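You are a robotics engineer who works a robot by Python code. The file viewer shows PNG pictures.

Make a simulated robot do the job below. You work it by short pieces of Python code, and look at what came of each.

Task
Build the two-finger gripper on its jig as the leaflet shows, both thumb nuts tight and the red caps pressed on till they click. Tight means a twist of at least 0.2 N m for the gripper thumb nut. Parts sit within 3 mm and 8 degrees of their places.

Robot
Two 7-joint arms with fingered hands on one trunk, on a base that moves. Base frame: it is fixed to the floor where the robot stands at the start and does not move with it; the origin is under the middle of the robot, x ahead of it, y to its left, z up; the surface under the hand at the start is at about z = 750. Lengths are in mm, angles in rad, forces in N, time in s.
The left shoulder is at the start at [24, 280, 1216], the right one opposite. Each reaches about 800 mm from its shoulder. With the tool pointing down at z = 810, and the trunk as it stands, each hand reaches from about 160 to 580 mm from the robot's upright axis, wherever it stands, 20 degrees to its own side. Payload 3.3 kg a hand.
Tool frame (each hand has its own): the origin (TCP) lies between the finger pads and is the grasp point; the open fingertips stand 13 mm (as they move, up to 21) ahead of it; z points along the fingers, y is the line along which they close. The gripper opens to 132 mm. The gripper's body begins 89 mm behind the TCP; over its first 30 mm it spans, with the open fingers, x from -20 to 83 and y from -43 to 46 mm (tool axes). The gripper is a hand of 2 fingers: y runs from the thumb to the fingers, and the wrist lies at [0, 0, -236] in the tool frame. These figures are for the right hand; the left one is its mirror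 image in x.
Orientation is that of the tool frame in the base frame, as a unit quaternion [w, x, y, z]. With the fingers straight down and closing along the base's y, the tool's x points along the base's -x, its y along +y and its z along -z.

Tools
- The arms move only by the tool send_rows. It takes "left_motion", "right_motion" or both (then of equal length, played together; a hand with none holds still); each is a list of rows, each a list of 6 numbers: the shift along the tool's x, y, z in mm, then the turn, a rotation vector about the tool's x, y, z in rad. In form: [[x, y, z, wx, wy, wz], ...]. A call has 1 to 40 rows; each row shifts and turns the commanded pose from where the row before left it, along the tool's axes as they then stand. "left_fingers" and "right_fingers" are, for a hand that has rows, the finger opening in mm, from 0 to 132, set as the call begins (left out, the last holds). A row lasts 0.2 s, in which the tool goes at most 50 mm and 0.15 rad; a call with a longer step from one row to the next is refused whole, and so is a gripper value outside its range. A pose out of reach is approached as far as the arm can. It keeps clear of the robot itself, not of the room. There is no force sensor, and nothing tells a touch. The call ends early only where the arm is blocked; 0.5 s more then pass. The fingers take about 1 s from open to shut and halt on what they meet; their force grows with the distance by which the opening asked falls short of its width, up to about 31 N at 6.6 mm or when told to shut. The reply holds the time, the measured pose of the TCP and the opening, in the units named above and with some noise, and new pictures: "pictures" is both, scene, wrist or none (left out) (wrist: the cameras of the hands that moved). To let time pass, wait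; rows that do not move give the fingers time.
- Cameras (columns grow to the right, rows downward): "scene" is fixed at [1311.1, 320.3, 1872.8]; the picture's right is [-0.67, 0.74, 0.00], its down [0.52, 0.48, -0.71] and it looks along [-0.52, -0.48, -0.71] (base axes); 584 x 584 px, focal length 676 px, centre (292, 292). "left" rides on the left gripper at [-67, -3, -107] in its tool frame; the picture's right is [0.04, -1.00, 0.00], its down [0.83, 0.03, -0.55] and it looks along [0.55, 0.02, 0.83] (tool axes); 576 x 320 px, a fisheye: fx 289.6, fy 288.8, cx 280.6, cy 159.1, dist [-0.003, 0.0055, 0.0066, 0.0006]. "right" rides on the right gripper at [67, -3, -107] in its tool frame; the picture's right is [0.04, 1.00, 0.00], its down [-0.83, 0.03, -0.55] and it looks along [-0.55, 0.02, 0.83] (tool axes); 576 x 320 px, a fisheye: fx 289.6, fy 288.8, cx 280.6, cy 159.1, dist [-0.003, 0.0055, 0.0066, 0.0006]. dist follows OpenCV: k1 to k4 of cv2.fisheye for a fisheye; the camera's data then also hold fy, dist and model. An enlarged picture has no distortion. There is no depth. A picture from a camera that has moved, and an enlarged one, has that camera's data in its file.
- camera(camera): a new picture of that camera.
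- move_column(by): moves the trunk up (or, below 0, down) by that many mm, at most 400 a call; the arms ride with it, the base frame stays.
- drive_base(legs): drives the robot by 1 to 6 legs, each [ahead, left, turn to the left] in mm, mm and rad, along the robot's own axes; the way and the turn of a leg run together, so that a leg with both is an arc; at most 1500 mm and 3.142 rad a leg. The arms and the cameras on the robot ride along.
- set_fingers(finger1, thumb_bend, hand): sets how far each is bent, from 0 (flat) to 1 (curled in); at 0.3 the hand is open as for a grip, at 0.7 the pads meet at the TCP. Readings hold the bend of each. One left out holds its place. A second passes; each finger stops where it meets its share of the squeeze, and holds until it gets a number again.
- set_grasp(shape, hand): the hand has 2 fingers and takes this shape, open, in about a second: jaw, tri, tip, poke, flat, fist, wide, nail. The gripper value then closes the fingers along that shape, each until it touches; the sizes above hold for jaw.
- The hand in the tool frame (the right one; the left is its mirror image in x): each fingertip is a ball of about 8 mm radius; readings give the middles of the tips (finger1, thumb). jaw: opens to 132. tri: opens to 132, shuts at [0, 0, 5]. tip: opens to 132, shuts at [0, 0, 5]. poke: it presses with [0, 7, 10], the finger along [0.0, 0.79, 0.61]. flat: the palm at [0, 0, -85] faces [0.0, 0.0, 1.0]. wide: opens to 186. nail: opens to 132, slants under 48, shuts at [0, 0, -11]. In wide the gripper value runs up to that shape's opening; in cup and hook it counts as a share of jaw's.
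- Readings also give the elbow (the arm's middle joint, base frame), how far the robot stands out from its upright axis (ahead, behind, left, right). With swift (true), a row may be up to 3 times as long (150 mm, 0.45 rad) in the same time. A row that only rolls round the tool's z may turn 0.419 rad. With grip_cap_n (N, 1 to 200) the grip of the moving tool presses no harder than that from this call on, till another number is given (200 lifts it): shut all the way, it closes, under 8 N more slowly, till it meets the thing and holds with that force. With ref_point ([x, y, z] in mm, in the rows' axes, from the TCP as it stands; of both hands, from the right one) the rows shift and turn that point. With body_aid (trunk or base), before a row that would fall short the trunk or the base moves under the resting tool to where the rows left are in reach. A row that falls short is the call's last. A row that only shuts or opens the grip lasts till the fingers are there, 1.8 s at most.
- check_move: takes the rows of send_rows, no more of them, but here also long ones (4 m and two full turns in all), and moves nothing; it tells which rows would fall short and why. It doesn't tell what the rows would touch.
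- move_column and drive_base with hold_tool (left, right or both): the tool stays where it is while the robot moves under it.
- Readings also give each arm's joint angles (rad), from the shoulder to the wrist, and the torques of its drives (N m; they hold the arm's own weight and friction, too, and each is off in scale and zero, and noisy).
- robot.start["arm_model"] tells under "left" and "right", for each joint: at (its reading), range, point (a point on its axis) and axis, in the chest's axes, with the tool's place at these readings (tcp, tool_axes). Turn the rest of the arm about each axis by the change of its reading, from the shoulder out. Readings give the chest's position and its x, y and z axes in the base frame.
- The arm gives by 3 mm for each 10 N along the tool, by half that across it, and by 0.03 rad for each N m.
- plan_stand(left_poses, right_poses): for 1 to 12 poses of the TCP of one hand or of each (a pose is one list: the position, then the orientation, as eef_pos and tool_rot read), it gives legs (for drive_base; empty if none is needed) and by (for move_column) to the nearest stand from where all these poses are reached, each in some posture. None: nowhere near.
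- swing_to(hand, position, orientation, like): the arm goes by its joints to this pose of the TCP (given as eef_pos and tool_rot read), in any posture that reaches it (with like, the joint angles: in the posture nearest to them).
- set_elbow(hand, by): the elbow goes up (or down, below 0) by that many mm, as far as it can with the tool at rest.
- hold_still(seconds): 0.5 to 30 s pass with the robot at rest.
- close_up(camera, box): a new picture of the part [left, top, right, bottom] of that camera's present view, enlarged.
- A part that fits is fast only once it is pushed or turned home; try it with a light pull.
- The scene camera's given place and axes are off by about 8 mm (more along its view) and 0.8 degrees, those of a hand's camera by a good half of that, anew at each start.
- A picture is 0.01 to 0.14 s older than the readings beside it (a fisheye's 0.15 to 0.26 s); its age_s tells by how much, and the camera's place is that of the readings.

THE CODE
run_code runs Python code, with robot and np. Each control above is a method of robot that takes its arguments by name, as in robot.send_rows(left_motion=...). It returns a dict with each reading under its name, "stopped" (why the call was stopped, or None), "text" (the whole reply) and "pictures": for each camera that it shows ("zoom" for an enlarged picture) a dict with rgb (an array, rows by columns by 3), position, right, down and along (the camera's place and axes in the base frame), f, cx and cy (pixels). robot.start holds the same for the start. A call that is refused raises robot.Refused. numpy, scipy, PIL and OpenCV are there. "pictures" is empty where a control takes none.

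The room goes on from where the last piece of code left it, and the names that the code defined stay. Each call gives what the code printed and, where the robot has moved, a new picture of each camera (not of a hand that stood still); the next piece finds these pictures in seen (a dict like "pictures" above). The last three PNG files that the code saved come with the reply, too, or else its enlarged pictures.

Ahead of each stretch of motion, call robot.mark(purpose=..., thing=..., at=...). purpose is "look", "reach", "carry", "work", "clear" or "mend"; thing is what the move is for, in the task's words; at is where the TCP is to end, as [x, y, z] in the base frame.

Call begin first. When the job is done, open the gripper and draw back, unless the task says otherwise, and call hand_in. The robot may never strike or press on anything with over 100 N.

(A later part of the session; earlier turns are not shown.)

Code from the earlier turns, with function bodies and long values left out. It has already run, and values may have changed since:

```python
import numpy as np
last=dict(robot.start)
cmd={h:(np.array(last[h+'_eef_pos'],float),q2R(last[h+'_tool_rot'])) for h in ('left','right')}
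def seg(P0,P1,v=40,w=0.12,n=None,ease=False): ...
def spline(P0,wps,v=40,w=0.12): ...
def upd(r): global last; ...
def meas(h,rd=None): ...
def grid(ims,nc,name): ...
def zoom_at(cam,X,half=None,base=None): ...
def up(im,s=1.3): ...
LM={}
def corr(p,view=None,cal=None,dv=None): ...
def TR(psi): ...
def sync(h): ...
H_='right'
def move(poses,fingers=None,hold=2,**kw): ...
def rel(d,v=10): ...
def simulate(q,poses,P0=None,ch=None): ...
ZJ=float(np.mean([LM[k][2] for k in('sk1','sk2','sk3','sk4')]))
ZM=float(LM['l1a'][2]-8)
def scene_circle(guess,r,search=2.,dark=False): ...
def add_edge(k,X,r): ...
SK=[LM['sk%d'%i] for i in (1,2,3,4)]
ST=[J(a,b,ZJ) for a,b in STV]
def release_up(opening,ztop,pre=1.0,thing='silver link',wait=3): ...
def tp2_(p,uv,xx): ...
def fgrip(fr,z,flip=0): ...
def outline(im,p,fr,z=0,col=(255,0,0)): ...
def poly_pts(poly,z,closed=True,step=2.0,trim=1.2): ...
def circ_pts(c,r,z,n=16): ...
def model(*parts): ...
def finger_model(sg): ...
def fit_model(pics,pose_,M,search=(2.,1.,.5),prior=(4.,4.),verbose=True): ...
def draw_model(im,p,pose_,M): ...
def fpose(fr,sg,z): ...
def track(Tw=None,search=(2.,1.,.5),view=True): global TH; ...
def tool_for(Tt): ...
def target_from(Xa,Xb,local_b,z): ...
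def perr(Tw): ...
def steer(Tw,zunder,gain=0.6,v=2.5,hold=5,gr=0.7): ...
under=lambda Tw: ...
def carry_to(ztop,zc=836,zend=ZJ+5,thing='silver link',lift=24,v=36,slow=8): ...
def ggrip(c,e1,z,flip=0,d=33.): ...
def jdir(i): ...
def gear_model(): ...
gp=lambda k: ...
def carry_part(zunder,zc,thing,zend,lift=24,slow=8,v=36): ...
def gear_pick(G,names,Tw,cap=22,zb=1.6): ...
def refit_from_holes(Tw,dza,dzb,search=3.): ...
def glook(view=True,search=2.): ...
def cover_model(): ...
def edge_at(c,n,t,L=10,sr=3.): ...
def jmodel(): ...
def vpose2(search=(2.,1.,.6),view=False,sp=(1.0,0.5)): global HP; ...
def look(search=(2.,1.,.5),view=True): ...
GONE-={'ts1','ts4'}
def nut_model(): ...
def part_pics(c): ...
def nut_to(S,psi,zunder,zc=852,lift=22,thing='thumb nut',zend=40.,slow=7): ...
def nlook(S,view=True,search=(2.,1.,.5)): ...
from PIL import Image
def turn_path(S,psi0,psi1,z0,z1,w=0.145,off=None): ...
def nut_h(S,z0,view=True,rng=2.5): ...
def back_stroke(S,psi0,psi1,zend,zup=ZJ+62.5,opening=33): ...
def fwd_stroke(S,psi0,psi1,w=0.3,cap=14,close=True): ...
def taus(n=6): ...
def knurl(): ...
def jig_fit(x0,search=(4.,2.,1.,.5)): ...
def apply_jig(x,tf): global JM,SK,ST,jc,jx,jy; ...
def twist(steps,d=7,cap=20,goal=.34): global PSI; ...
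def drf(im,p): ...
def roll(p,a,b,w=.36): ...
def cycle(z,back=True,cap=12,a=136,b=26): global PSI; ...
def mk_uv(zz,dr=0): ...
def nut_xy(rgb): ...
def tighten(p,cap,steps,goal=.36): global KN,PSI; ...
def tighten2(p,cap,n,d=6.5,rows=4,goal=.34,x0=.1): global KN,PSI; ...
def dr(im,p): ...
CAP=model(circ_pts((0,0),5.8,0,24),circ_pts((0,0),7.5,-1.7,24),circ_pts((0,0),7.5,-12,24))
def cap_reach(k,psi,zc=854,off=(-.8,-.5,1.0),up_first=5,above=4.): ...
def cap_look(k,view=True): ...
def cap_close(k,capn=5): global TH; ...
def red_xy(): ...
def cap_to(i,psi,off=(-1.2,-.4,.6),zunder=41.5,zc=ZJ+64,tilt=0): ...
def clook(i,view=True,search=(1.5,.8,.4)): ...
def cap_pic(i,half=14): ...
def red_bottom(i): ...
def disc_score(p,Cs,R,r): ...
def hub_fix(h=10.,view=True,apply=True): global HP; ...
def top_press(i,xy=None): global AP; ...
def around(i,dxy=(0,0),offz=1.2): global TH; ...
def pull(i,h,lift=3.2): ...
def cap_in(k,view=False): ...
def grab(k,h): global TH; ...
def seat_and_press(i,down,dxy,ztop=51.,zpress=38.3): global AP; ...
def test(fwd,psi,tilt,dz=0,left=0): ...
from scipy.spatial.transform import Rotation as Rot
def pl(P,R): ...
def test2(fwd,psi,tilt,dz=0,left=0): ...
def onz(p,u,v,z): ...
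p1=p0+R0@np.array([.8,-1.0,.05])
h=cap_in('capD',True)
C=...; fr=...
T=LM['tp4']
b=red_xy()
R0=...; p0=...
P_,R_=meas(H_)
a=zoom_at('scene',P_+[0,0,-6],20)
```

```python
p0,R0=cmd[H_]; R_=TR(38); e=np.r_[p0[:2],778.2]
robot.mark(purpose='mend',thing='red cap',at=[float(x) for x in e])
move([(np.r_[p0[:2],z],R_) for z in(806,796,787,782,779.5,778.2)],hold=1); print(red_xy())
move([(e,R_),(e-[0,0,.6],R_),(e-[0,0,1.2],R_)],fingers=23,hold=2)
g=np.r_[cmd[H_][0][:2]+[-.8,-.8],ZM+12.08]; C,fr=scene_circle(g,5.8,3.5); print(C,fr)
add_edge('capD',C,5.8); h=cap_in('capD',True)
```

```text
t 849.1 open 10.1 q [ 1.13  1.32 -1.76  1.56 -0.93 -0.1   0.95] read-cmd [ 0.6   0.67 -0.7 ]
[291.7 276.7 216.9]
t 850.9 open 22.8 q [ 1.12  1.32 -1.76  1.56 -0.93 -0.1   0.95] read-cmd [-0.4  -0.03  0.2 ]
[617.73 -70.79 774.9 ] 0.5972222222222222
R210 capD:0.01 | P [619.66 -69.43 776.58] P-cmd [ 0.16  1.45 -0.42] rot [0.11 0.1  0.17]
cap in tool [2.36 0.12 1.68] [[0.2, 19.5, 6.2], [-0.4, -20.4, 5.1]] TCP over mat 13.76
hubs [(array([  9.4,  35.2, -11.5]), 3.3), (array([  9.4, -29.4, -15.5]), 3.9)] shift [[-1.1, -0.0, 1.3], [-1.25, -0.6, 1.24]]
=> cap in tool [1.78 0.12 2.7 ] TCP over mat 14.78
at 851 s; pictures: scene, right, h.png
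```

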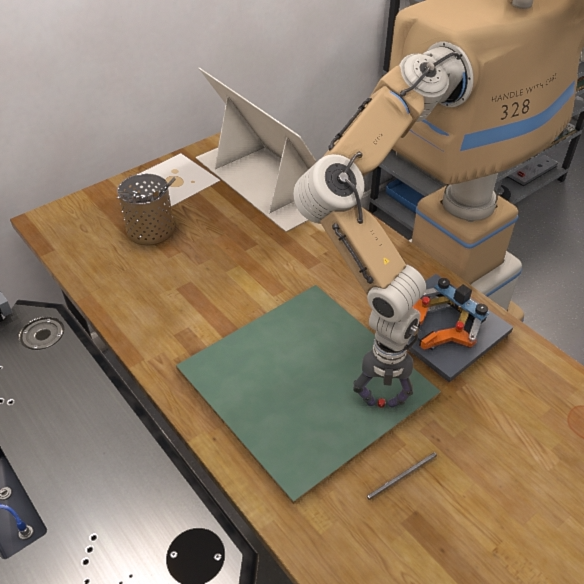

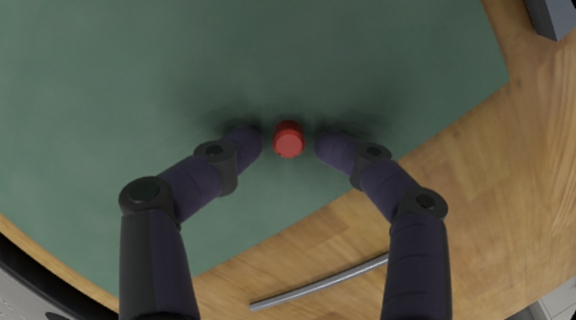

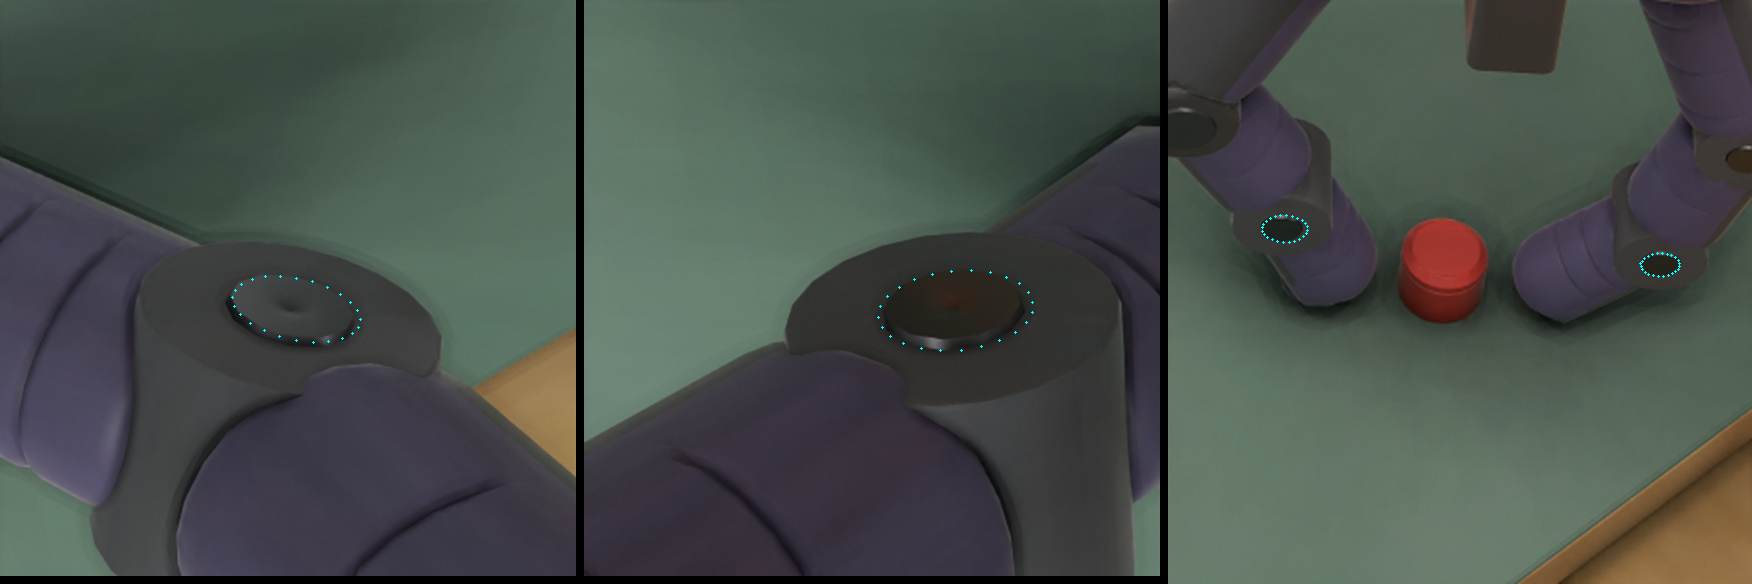

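```python
ps=corr(zoom_at('scene',LM['capD']-[0,0,4],14)); Tw=fit_model([ps],(LM['capD'].copy(),np.eye(3)),CAP,search=(1.2,.6,.3),prior=(4.,.05))
d=(Tw[0]-ps['position']); C=ps['position']+d*(774.9-ps['position'][2])/d[2]; print(C,C-LM['capD']); add_edge('capD',C,5.8)
h=cap_in('capD')
p0,R0=cmd[H_]; p1=p0+R0@np.array([.75*h[0],.5*h[1],h[2]-2.65])
move([(p1,R0)],hold=3); h=cap_in('capD')
if abs(h[0])<.4 and 2.3<h[2]<3.0 and abs(h[1])<1.3: grab('capD',h); print(red_xy())
else: cap_look('capD')
```

```text
model fit d [-0.41 -0.23 -0.68 -0.    0.01 -0.  ] inliers ['55/72']
[617.75 -70.77 774.9 ] [0.02 0.02 0.  ]
R211 capD:0.01 | P [619.68 -69.41 776.59] P-cmd [ 0.17  1.46 -0.41] rot [0.11 0.1  0.17]
cap in tool [2.36 0.12 1.69] [[0.2, 19.5, 6.2], [-0.4, -20.4, 5.1]] TCP over mat 13.77
hubs [(array([  9.4,  35.2, -11.5]), 3.3), (array([  9.4, -29.4, -15.5]), 3.9)] shift [[-1.15, -0.0, 1.31], [-1.25, -0.6, 1.25]]
=> cap in tool [1.76 0.12 2.73] TCP over mat 14.81
t 851.8 open 22.8 q [ 1.12  1.32 -1.76  1.57 -0.92 -0.11  0.95] read-cmd [-0.43 -0.06  0.18]
R212 capD:0.00 | P [618.   -70.63 776.98] P-cmd [-0.43  1.    0.06] rot [0.08 0.06 0.11]
cap in tool [0.28 0.04 2.08] [[0.5, 20.3, 5.3], [-0.4, -20.4, 5.1]] TCP over mat 14.16
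hubs [(array([  9.4,  34.9, -11.5]), 3.3), (array([  9.4, -29.6, -14.9]), 3.3)] shift [[-0.9, -0.0, 1.32], [-0.65, -0.4, 1.32]]
=> cap in tool [-0.11  0.04  2.75] TCP over mat 14.83
t 853.1 open 8.7 q [ 1.12  1.33 -1.76  1.57 -0.93 -0.11  0.95] read-cmd [-0.33 -0.16  0.28]
[[0.6, 13.0, 6.3], [-0.2, -14.3, 4.3]]
[285.5 306.4 223.2]
at 853 s; pictures: scene, right, t.png
```

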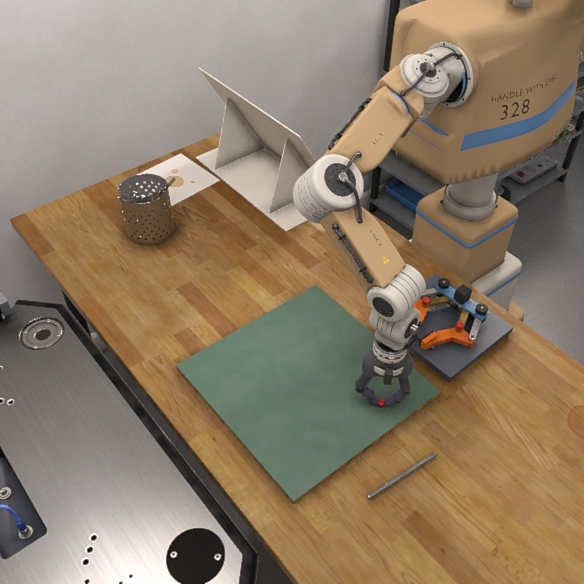

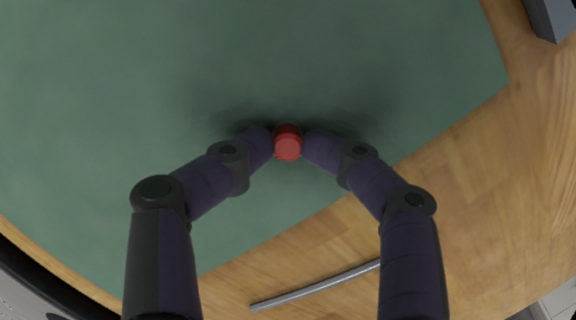

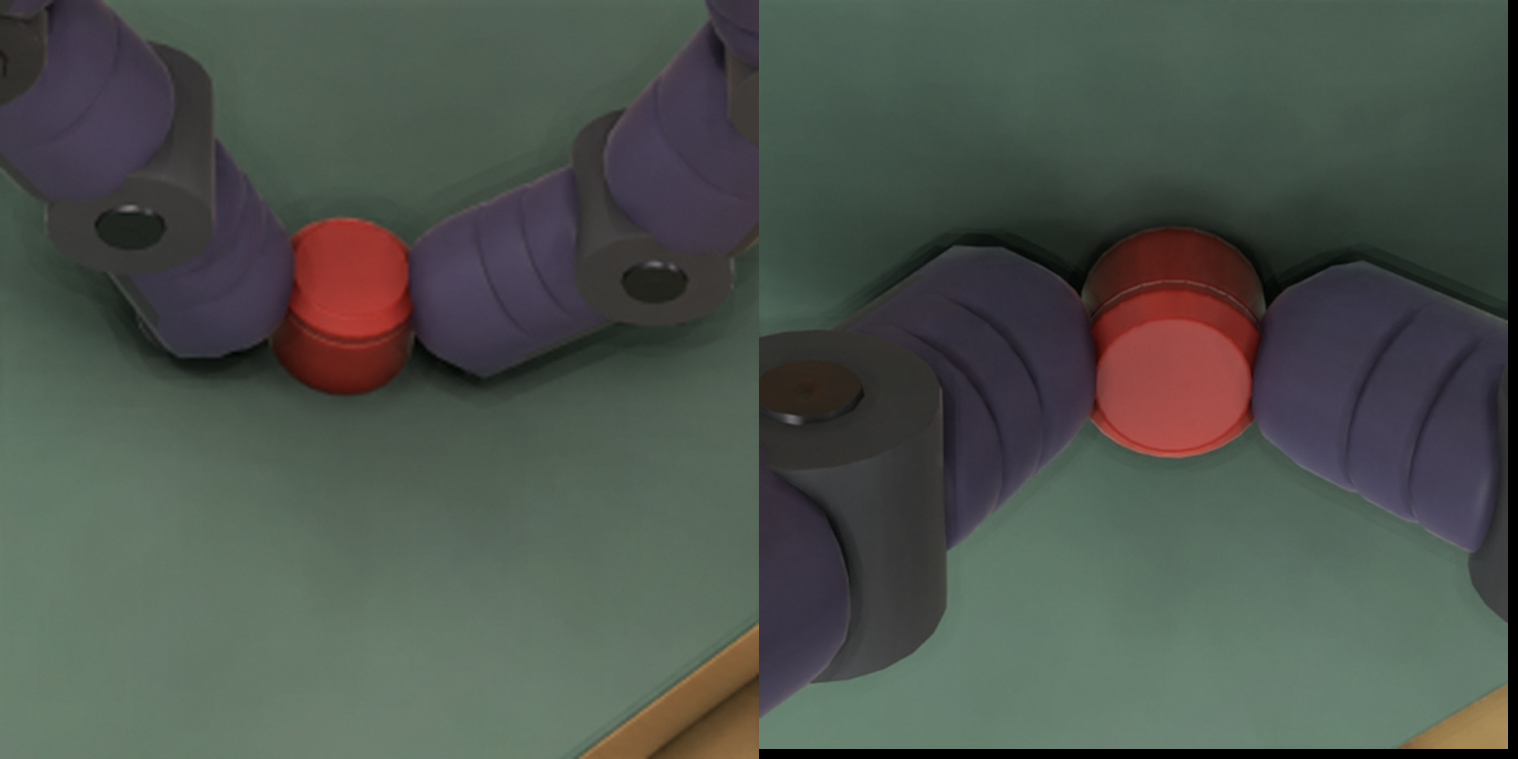

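```python
GONE.add('tp4'); C,fr=scene_circle(np.r_[LM['tp3'][:2],ZJ+40.55],5.8,1.); print(C,fr)
if fr>.7: add_edge('cp3',C,5.8)
if cap_to(3,42,off=(-.9,0.,.7),zunder=40.5,zc=ZJ+66): Tw,e=clook(3)
```

```text
[371.98 -54.98 811.45] 0.5972222222222222
t 853.7 open 8.2 q [ 1.14  1.34 -1.75  1.59 -0.95 -0.11  0.96] read-cmd [-1.03  0.04 -1.12]
cap in picture [285.5 306.4 223.2] [287.9 301.1 220.6]
14 [ 1.24  0.81 -1.7   2.07 -1.35 -0.38  1.9 ] 0.0 0.11
t 857.6 open 8.1 q [ 1.4   0.79 -1.92  2.11 -1.22 -0.35  1.95] read-cmd [-0.49  0.42  0.75]
[211.  204.9 295. ]
R213 [] edges 59/65 | P [376.45 -20.14 826.74] shift [-0.49 -0.31  0.13] P-cmd [-0.54  0.68  1.09] rot [ 0.01  0.24 -0.14]
  model fit d [-0.69  0.07  0.23  2.61  0.05  6.46] inliers ['42/72', '33/72']
  part at [376.08 -20.47 824.01] over jig 53.1 tilt [ 0.36 -2.52] in hand [0.49 0.   2.72]
  underside err [-0.4   1.07] over jig 41.13 tips [[0.6, 13.0, 6.3], [-0.2, -14.3, 4.3]] tau [11.14, 0.57, 4.59, 2.4, -0.14, -0.06, -0.01]
at 858 s; pictures: scene, right, t.png
```

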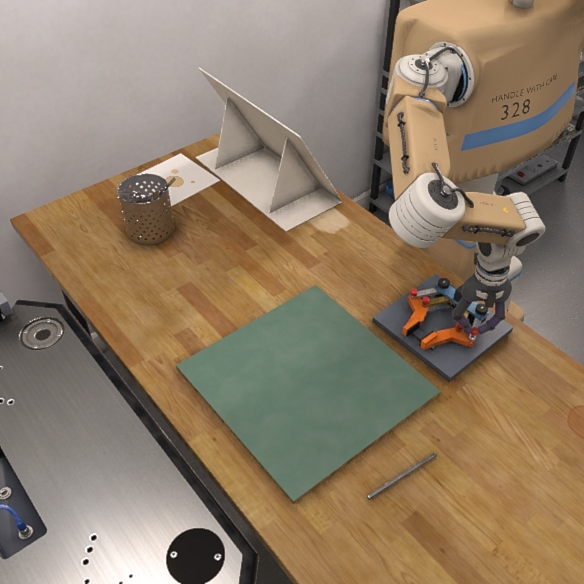

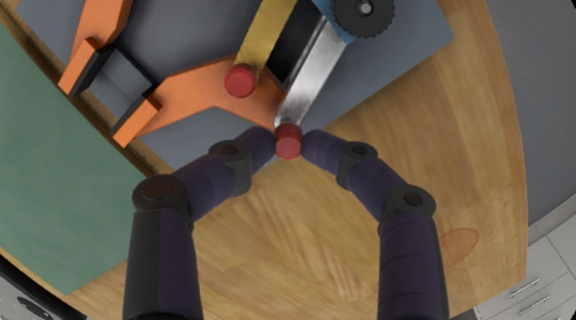

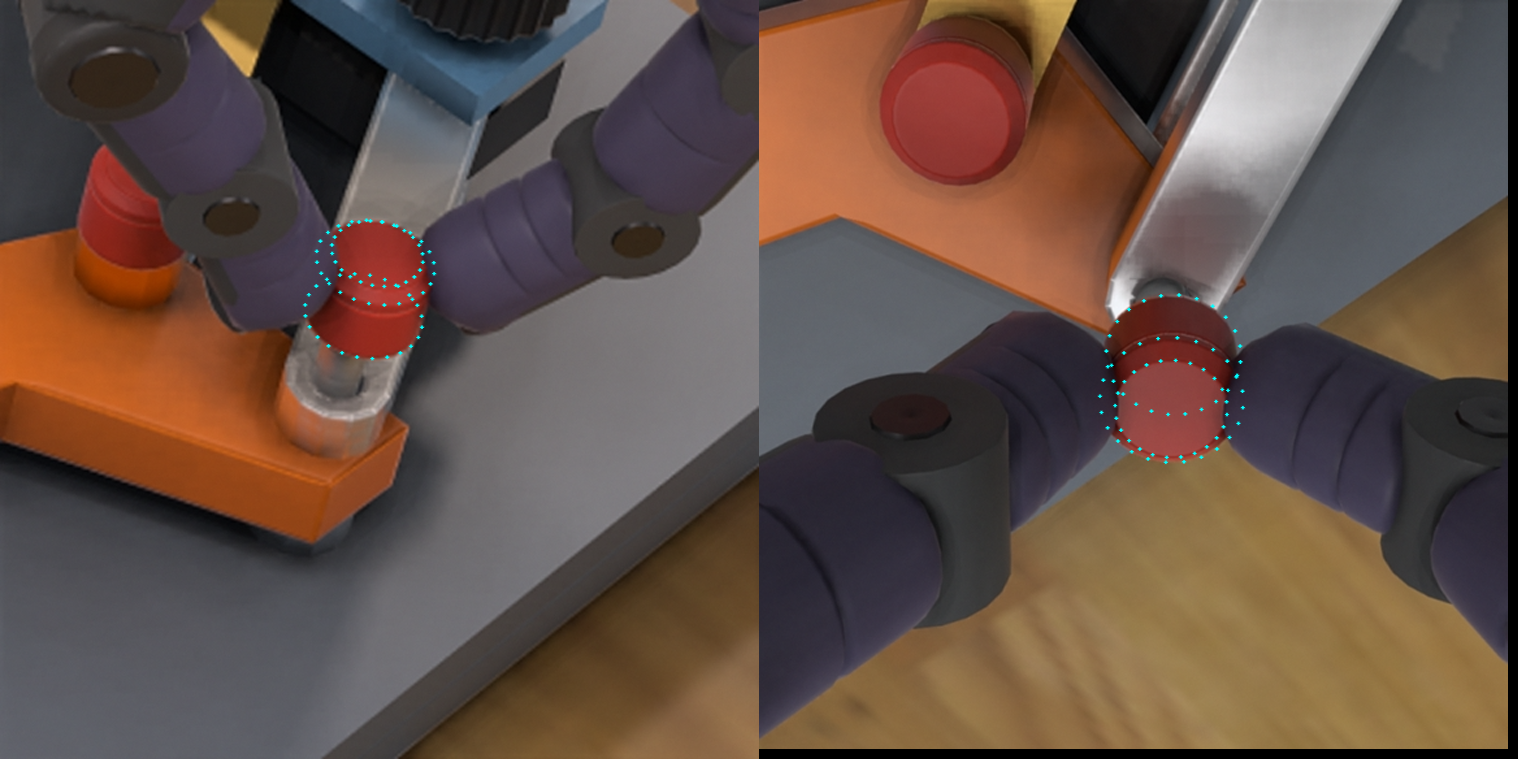

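```python
add_edge('cp3',np.array([372.04,-54.8,ZJ+40.6]),5.8); Tw,e=clook(3)
```

```text
R214 ['cp3'] edges 115/141 | P [375.47 -20.21 827.38] shift [-0.55 -0.02  1.09] P-cmd [-1.52  0.61  1.73] rot [-0.09  0.07 -0.22]
  model fit d [ 0.52  0.25 -1.01 -1.37  0.04 -7.5 ] inliers ['42/72', '45/72']
  part at [375.61 -20.18 823.65] over jig 52.7 tilt [ 0.   -1.06] in hand [-0.13 -0.06  3.73]
  underside err [-0.79  1.05] over jig 40.75 tips [[0.6, 13.0, 6.3], [-0.2, -14.3, 4.3]] tau [11.14, 0.57, 4.59, 2.4, -0.14, -0.06, -0.01]
at 858 s; pictures: t.png
```

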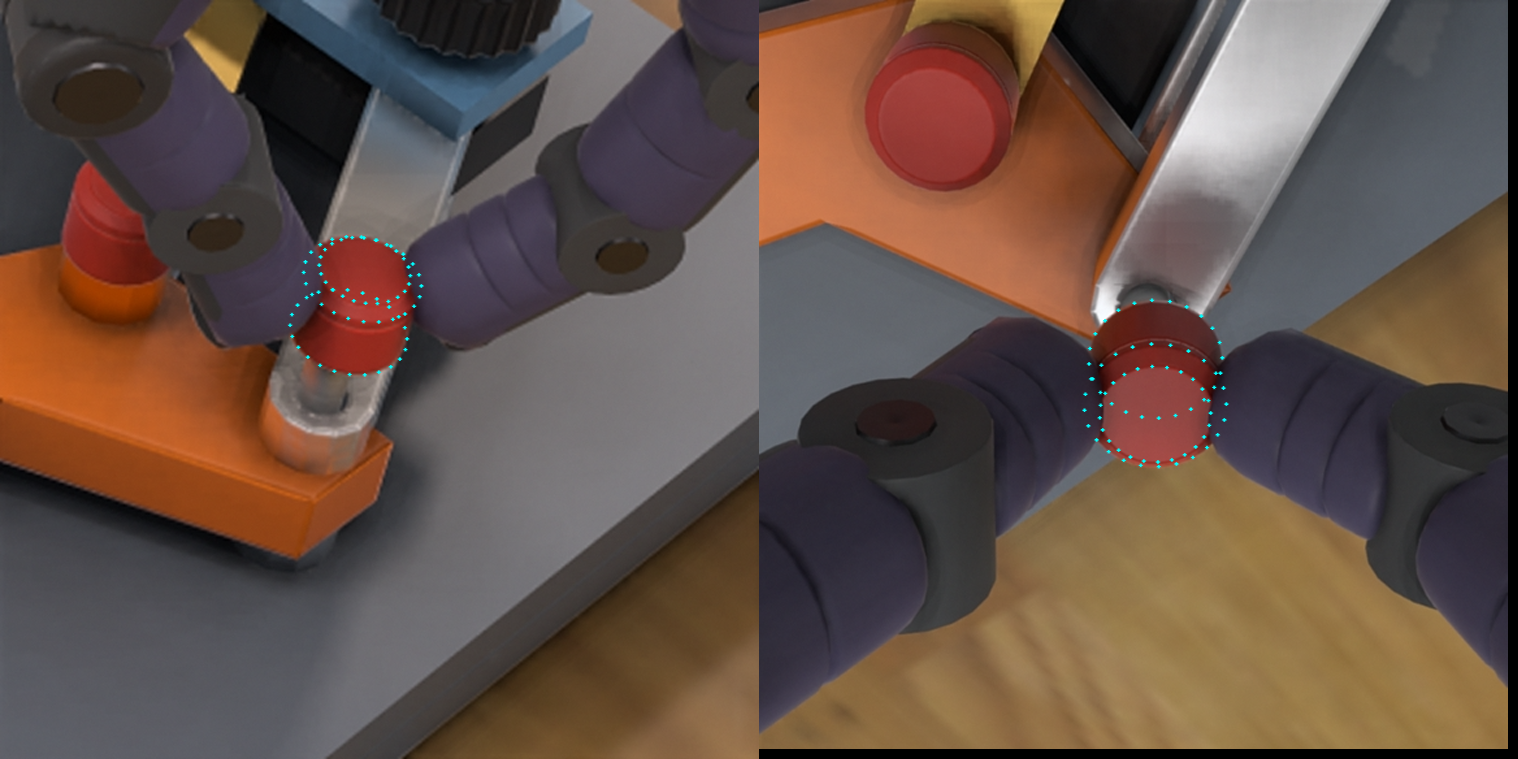

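```python
move(rel([.45,-.6,-2.8],v=1.5),hold=3); Tw,e=clook(3)
```

```text
t 858.7 open 8.1 q [ 1.39  0.79 -1.92  2.1  -1.21 -0.36  1.94] read-cmd [-0.84 -0.08  0.15]
R215 ['nt2', 'cp3'] edges 120/140 | P [375.64 -20.64 823.71] shift [-0.15  0.    0.48] P-cmd [-1.8   0.78  0.86] rot [-0.11  0.11 -0.21]
  model fit d [-0.09 -0.02  0.06  0.28 -0.16  6.58] inliers ['44/72', '48/72']
  part at [375.68 -20.65 820.04] over jig 49.1 tilt [ 0.02 -1.31] in hand [-0.03 -0.04  3.67]
  underside err [-0.73  0.63] over jig 37.14 tips [[0.6, 13.0, 6.3], [-0.2, -14.3, 4.3]] tau [11.32, 0.75, 4.43, 2.5, -0.08, -0.05, -0.04]
at 859 s; pictures: scene, right, t.png
```

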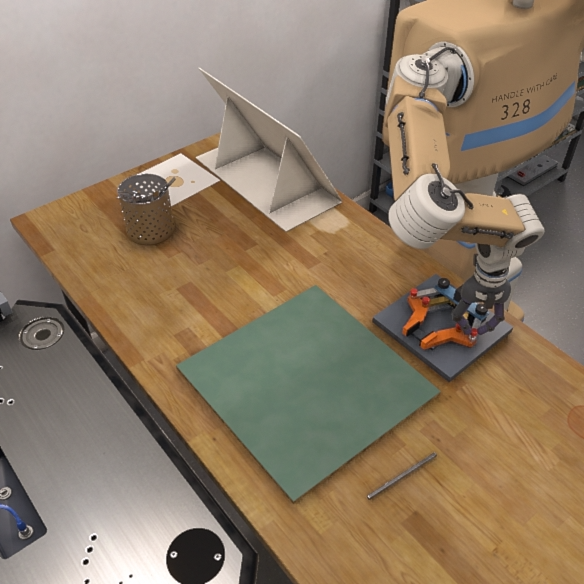

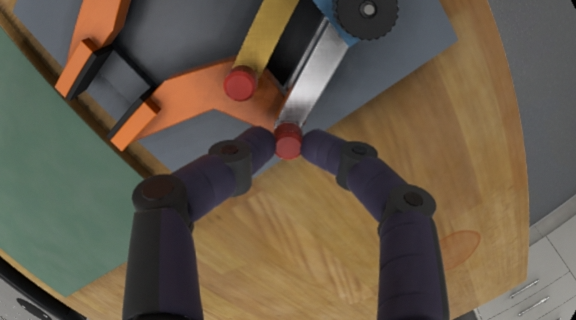

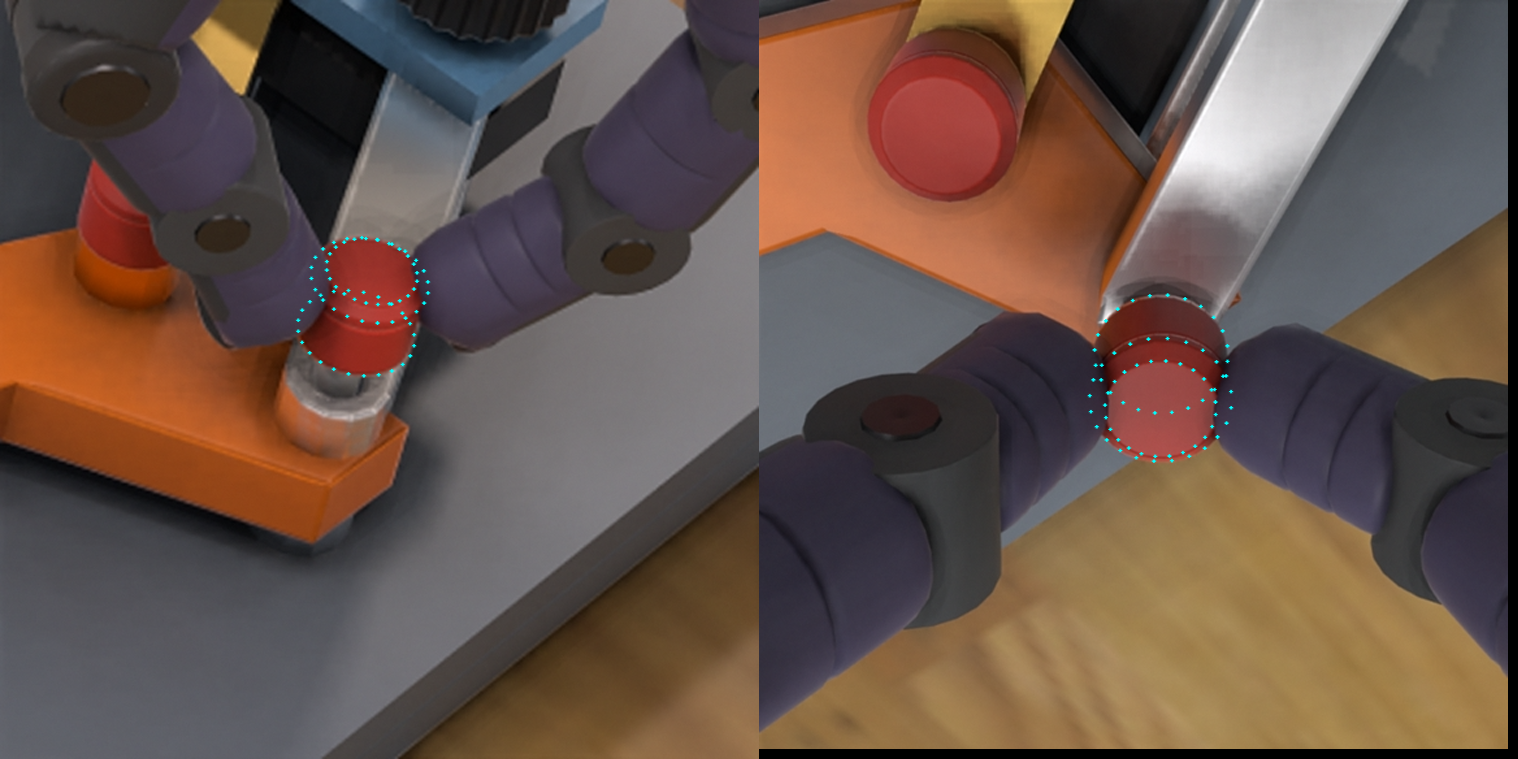

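```python
move(rel([.5,-.4,0],v=1.5),hold=3); Tw,e=clook(3,view=False)
if np.linalg.norm(e[:2])<.65:
    move(rel([0,0,-3.8],v=1.3),hold=1); Tw,e=clook(3)
else: Tw=track()
```

```text
t 859.6 open 8.2 q [ 1.39  0.79 -1.92  2.1  -1.21 -0.36  1.94] read-cmd [-0.64  0.32  0.05]
R216 ['nt2', 'cp3'] edges 115/142 | P [376.74 -21.33 823.17] shift [-0.17  0.02  0.54] P-cmd [-1.2   0.49  0.32] rot [-0.08  0.11 -0.22]
  model fit d [-0.02  0.06 -0.03 -0.15  0.45 -6.95] inliers ['43/72', '43/72']
  part at [376.79 -21.27 819.46] over jig 48.6 tilt [ 0.31 -1.2 ] in hand [-0.09  0.01  3.7 ]
  underside err [ 0.32 -0.01] over jig 36.57 tips [[0.6, 13.0, 6.3], [-0.2, -14.3, 4.3]] tau [11.48, 0.45, 4.47, 2.28, -0.13, -0.08, 0.04]
t 860.7 open 8.7 q [ 1.38  0.79 -1.92  2.09 -1.2  -0.37  1.93] read-cmd [ 0.56  0.32 -0.25]
R217 ['nt2', 'cp3'] edges 113/136 | P [377.12 -20.66 820.27] shift [-0.12  0.04  0.48] P-cmd [-0.82  1.16  1.22] rot [-0.15  0.13 -0.23]
  model fit d [-0.37  0.14  0.19 -2.23 -0.3  -5.9 ] inliers ['30/72', '31/72']
  part at [376.77 -20.28 816.76] over jig 45.9 tilt [0.02 1.07] in hand [-0.    0.51  3.51]
  underside err [0.36 0.5 ] over jig 33.86 tips [[0.5, 12.2, 4.9], [0.2, -10.9, 3.6]] tau [10.97, -0.35, 4.29, 2.57, -0.06, -0.12, 0.01]
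at 861 s; pictures: scene, right, t.png
```

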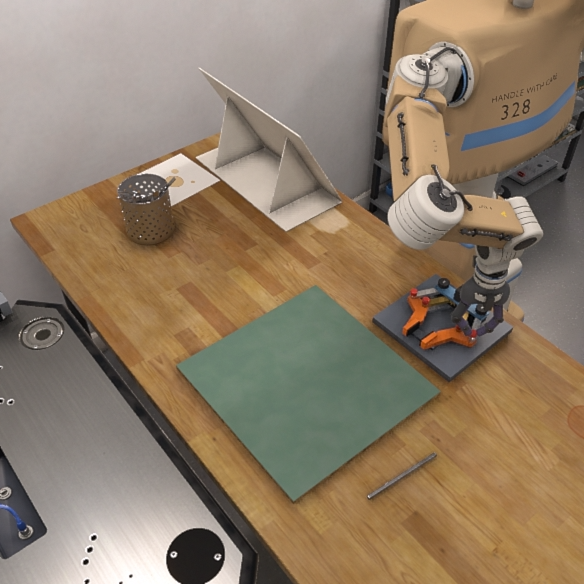

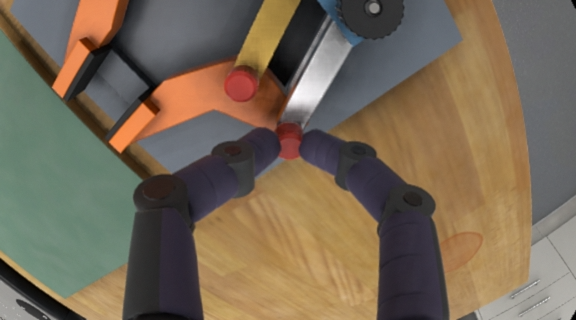

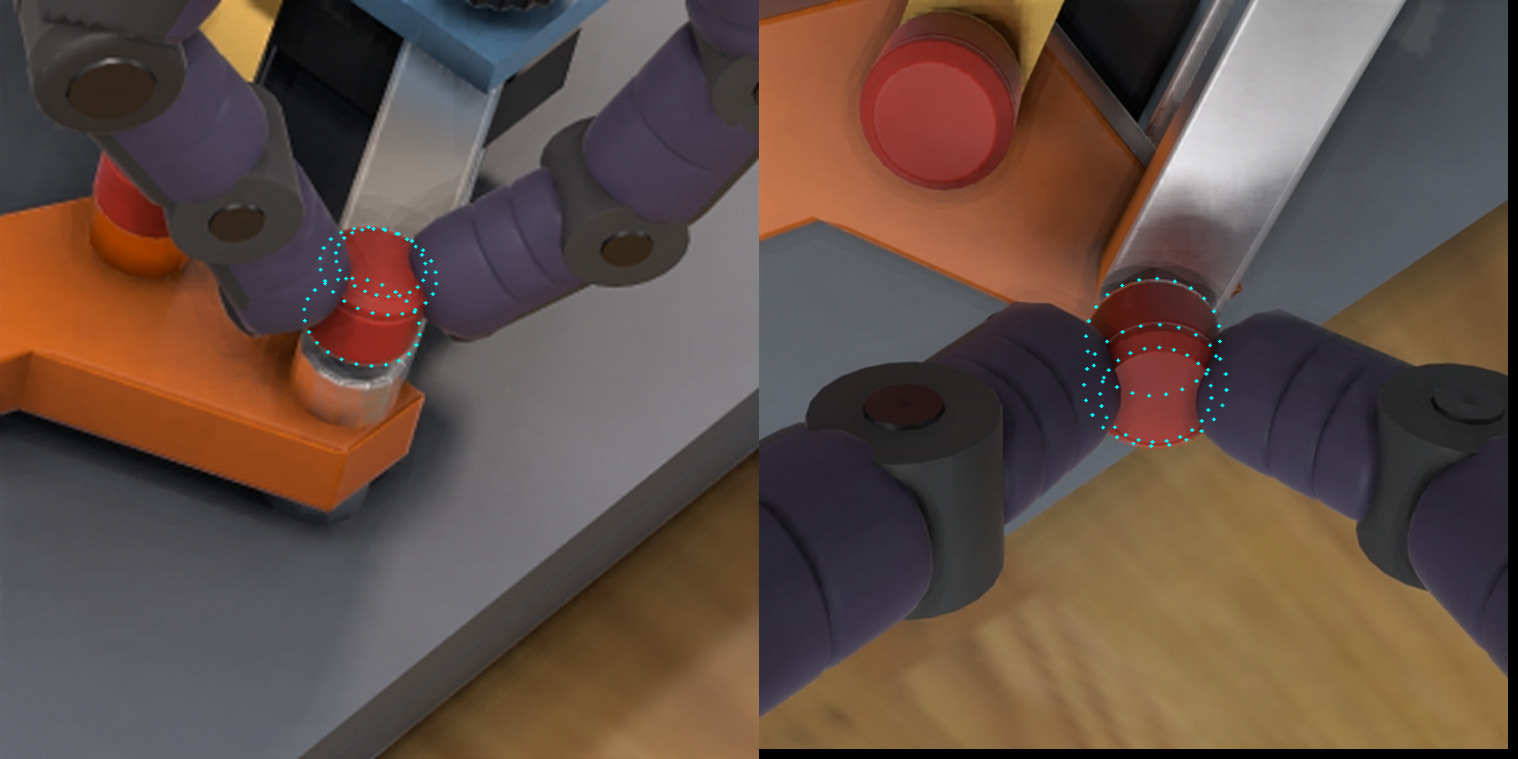

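```python
if seat_and_press(3,5.6,np.array([-.55,-.35]),zpress=39.): Tw=around(3,offz=1.3)
```

```text
t 861.7 open 8.8 q [ 1.36  0.79 -1.92  2.08 -1.19 -0.38  1.92] read-cmd [-0.14 -0.38  0.35]
t 863.4 open 22.0 q [ 1.38  0.79 -1.92  2.1  -1.21 -0.37  1.94] read-cmd [-0.99 -1.53 -1.  ]
t 864.7 open 4.7 q [ 1.38  0.79 -1.91  2.1  -1.21 -0.36  1.94] read-cmd [-1.39 -1.13 -0.6 ]
  tips [[0.0, 8.5, 4.0], [-0.4, -6.6, 3.2]]
t 866.2 open 7.7 q [ 1.37  0.79 -1.91  2.09 -1.2  -0.37  1.93] read-cmd [-0.29 -0.53  8.6 ]
  give 8.6 [-6.32 -0.5  -3.46 -2.19  0.87 -0.26  0.02] [[0.0, 8.5, 4.0], [-0.4, -7.3, 1.8]]
t 867.3 open 3.4 q [ 1.38  0.79 -1.91  2.1  -1.21 -0.36  1.93] read-cmd [-0.19 -0.13  0.9 ]
t 869.3 open 23.7 q [ 1.35  0.79 -1.91  2.07 -1.19 -0.38  1.91] read-cmd [0.11 0.87 0.7 ]
R218 ['nt2', 'cp3'] edges 115/141 | P [376.82 -21.23 814.43] shift [-0.1   0.04  0.55] P-cmd [-0.57  0.94  1.63] rot [-0.12  0.13 -0.22]
  model fit d [-0.14  0.01  0.1   0.97 -0.45  1.88] inliers ['43/72', '56/72']
  part at [376.23 -21.08 811.5 ] over jig 40.6 tilt [-0.43 -0.98] in hand [0.34 0.51 2.93]
at 869 s; pictures: scene, right, p.png, t.png
```

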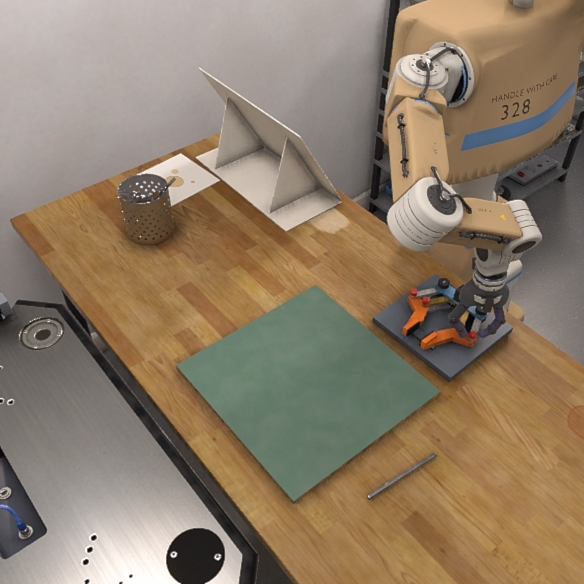

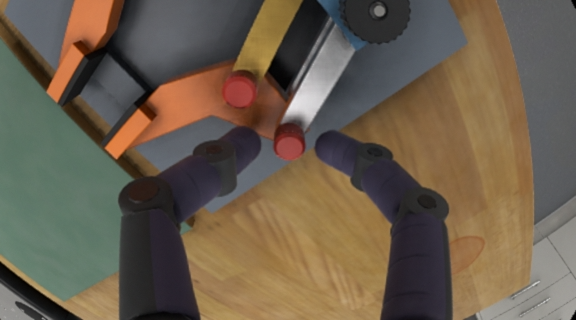

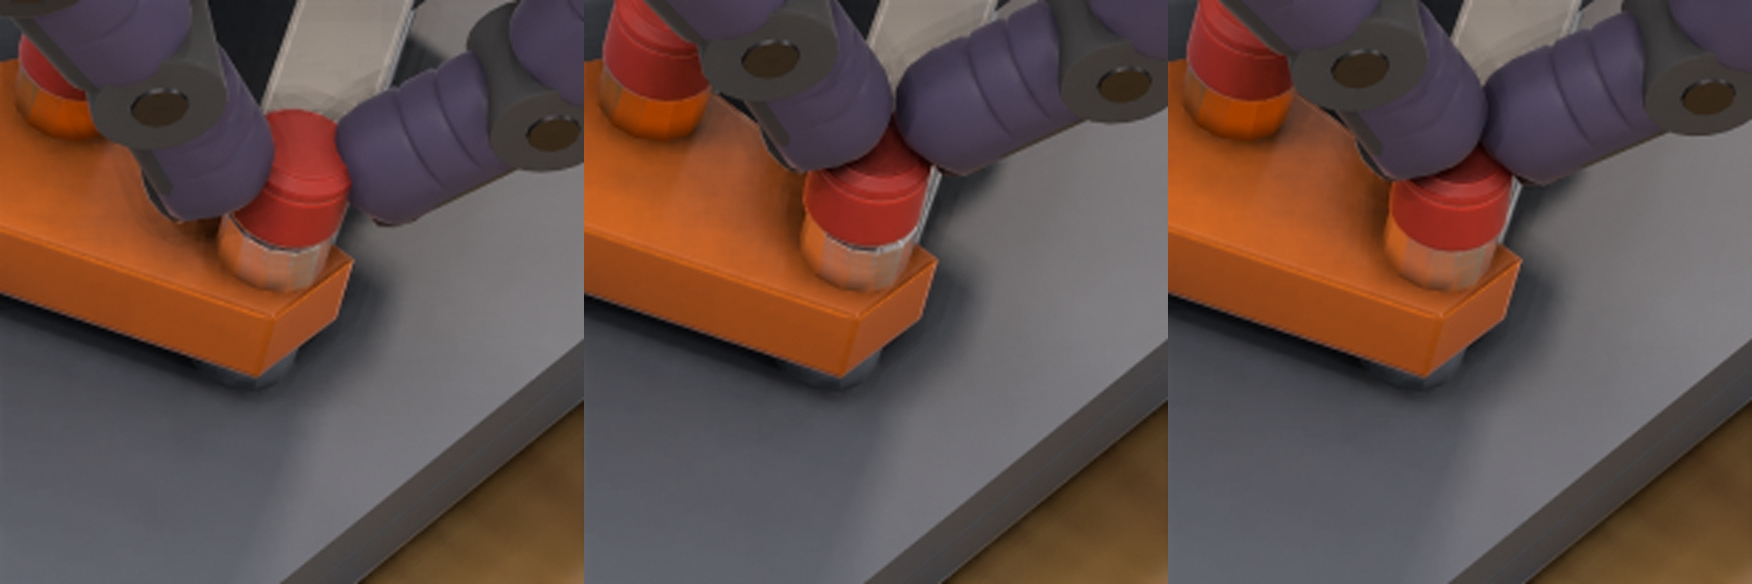

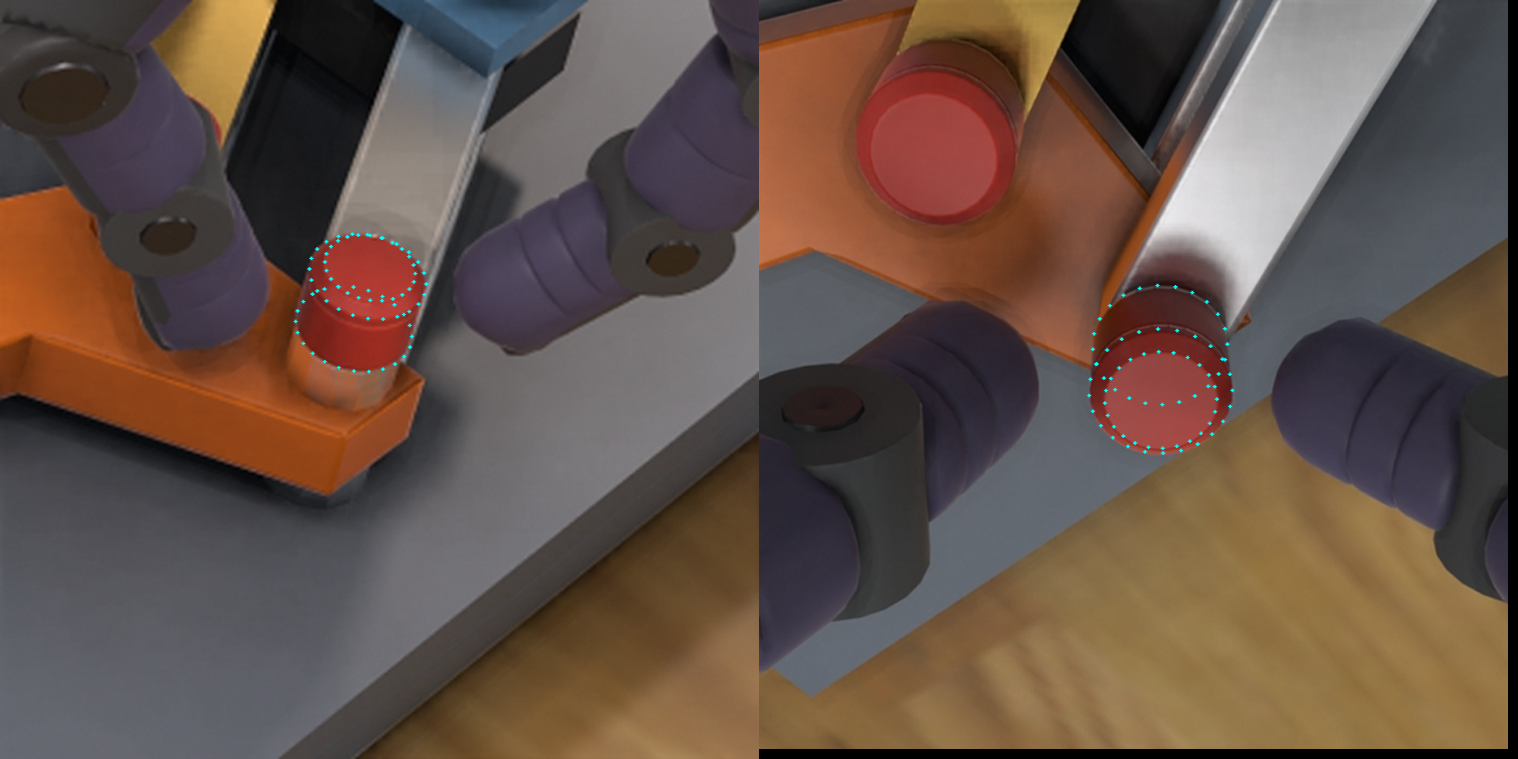

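```python
p0,R0=cmd[H_]; p1=p0+R0@np.array([.2,.3,1.8])
robot.mark(purpose='work',thing='red cap',at=[float(x) for x in p1+[0,0,3]])
move([(p1,R0),(p1,R0)],hold=0); move([(p1,R0)],fingers=0,hold=0,grip_cap_n=5); A0=cap_pic(3); t0=np.array(last['right_joint torques']); print(last['right_fingertips'],t0)
move(rel([0,0,4.6],v=1.2),hold=0); A1=cap_pic(3); print(last['right_fingertips'],np.array(last['right_joint torques'])-t0)
grid([up(A0,1.3),up(A1,1.3)],2,'t.png')
```

```text
t 869.9 open 23.7 q [ 1.35  0.79 -1.92  2.07 -1.19 -0.38  1.91] read-cmd [ 0.26 -0.32 -0.4 ]
t 871.2 open 10.8 q [ 1.35  0.79 -1.92  2.07 -1.19 -0.38  1.91] read-cmd [ 0.66 -0.22 -0.5 ]
[[-0.4, 13.6, 4.9], [0.0, -13.0, 5.1]] [10.99  0.36  4.85  2.79  0.01 -0.09  0.04]
t 872.4 open 9.3 q [ 1.36  0.79 -1.91  2.08 -1.2  -0.38  1.92] read-cmd [-0.14 -0.32 -0.3 ]
[[-0.4, 13.6, 4.9], [0.0, -13.0, 5.1]] [ 1.64  0.5   0.49  0.01 -0.08  0.03 -0.04]
at 872 s; pictures: scene, right, t.png
```

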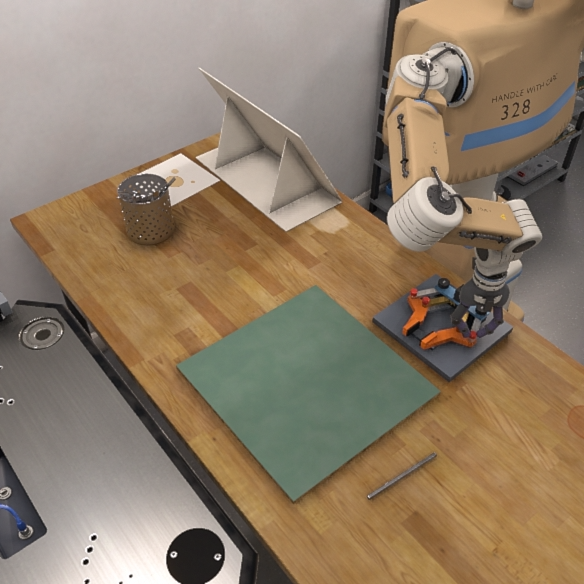

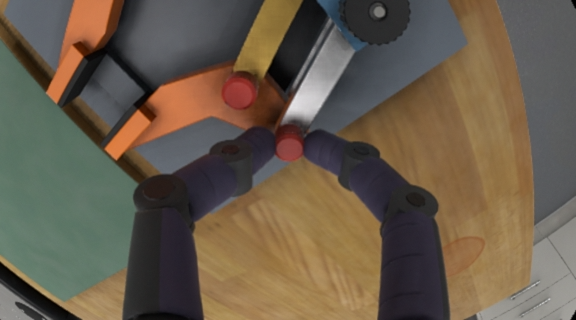

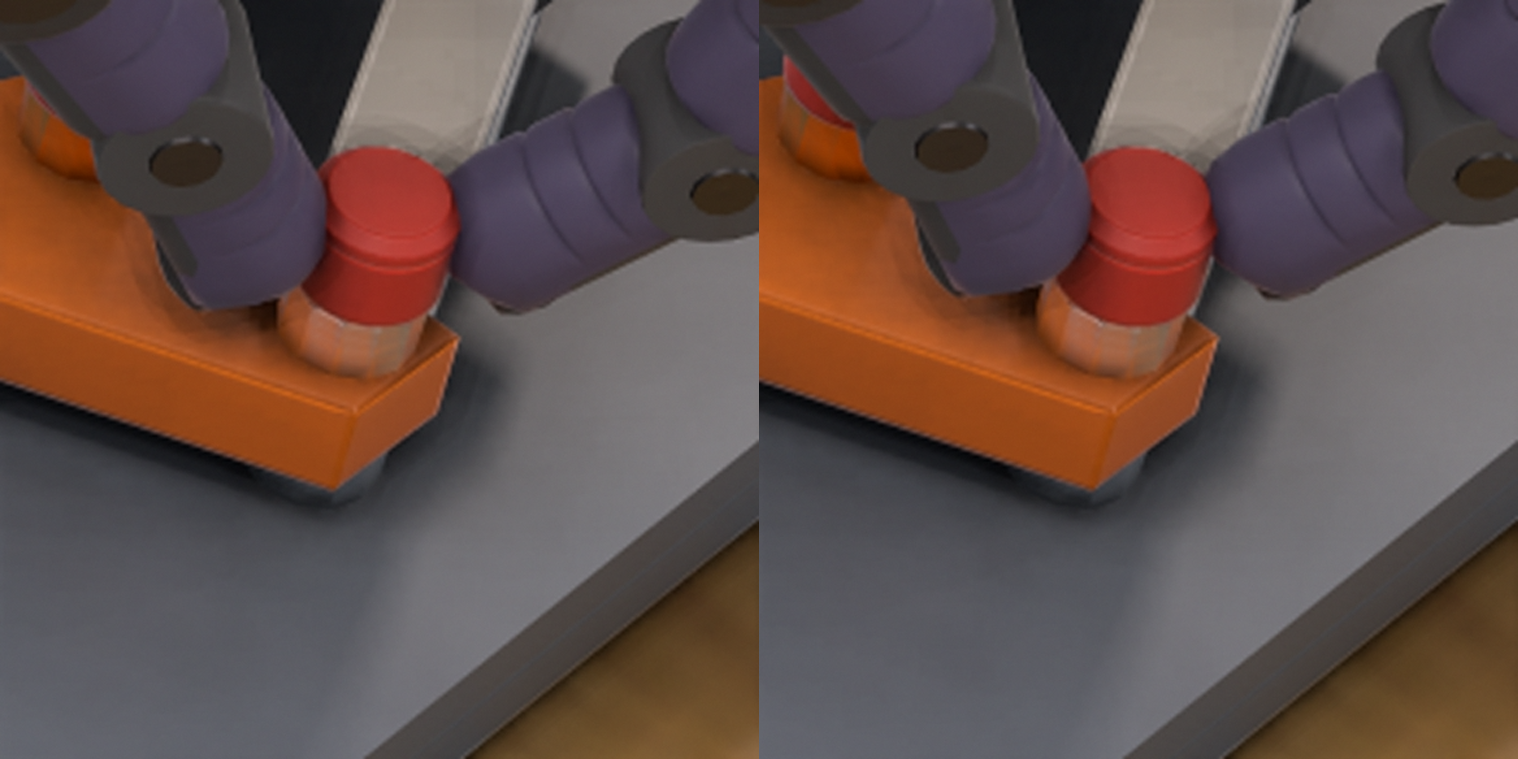

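```python
release_up(28,ZJ+66,pre=.3,thing='red cap',wait=2)
p0,R0=cmd[H_]; e=np.array([385.,55,925]); robot.mark(purpose='clear',thing='gripper',at=[float(x) for x in e])
path=spline(cmd[H_],[(p0+[1,8,30],R0),(e,R0)],v=25); o,w,mm=simulate(np.array(last['right_joint angles']),path); print(o[-1],w,mm); assert w<1
move(path,fingers=90,hold=1)
xj,tfj=jig_fit([0,0,0],search=(2.,1.,.5))
for i in(0,3): nut_h(ST[i],ZJ+48.8,view=False,rng=1.)
for i in range(4):
    T=LM['tp%d'%(i+1)]; ps=corr(zoom_at('scene',np.r_[T[:2],ZJ+36],14)); C,fr=scene_circle(np.r_[T[:2],ZJ+40.55],5.8,1.); print('cap',i+1,(C-SK[i])[:2],round(fr,2))
a=zoom_at('scene',np.r_[SK.mean(0)[:2]+[-15,0],ZJ+25],62); Image.fromarray(up(a['rgb'],2)).save('/tmp/final.png')
ims=[zoom_at('scene',np.r_[LM['tp%d'%(i+1)][:2],ZJ+32],9)['rgb'] for i in range(4)]+[zoom_at('scene',np.r_[ST[i][:2],ZJ+40],13)['rgb'] for i in(0,3)]
grid(ims,3,'d.png')
```

```text
t 874.2 open 28.2 q [ 1.41  0.81 -1.89  2.15 -1.25 -0.34  1.97] read-cmd [ 0.96 -1.02 -1.8 ]
[ 1.65  0.73 -1.78  1.94 -1.4  -0.01  1.88] 3.4742863152628535e-11 0.06862044353815211
t 875.8 open 87.8 q [ 1.81  0.7  -2.01  1.99 -1.24  0.04  1.93] read-cmd [ 1.3 -1.4  0.5]
[ 0.05 -0.03  0.01] 156 199
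[ 0.02 -0.01  0.  ] 158 186
[ 0.04 -0.02  0.  ] 162 174
nut top over jig 48.75
nut top over jig 49.00
cap 1 [0.07 0.08] 0.46
cap 2 [-0.06  0.25] 0.6
cap 3 [-0.02 -0.2 ] 0.49
cap 4 [ 0.24 -0.21] 0.65
at 876 s; pictures: scene, right, final.png, d.png
```

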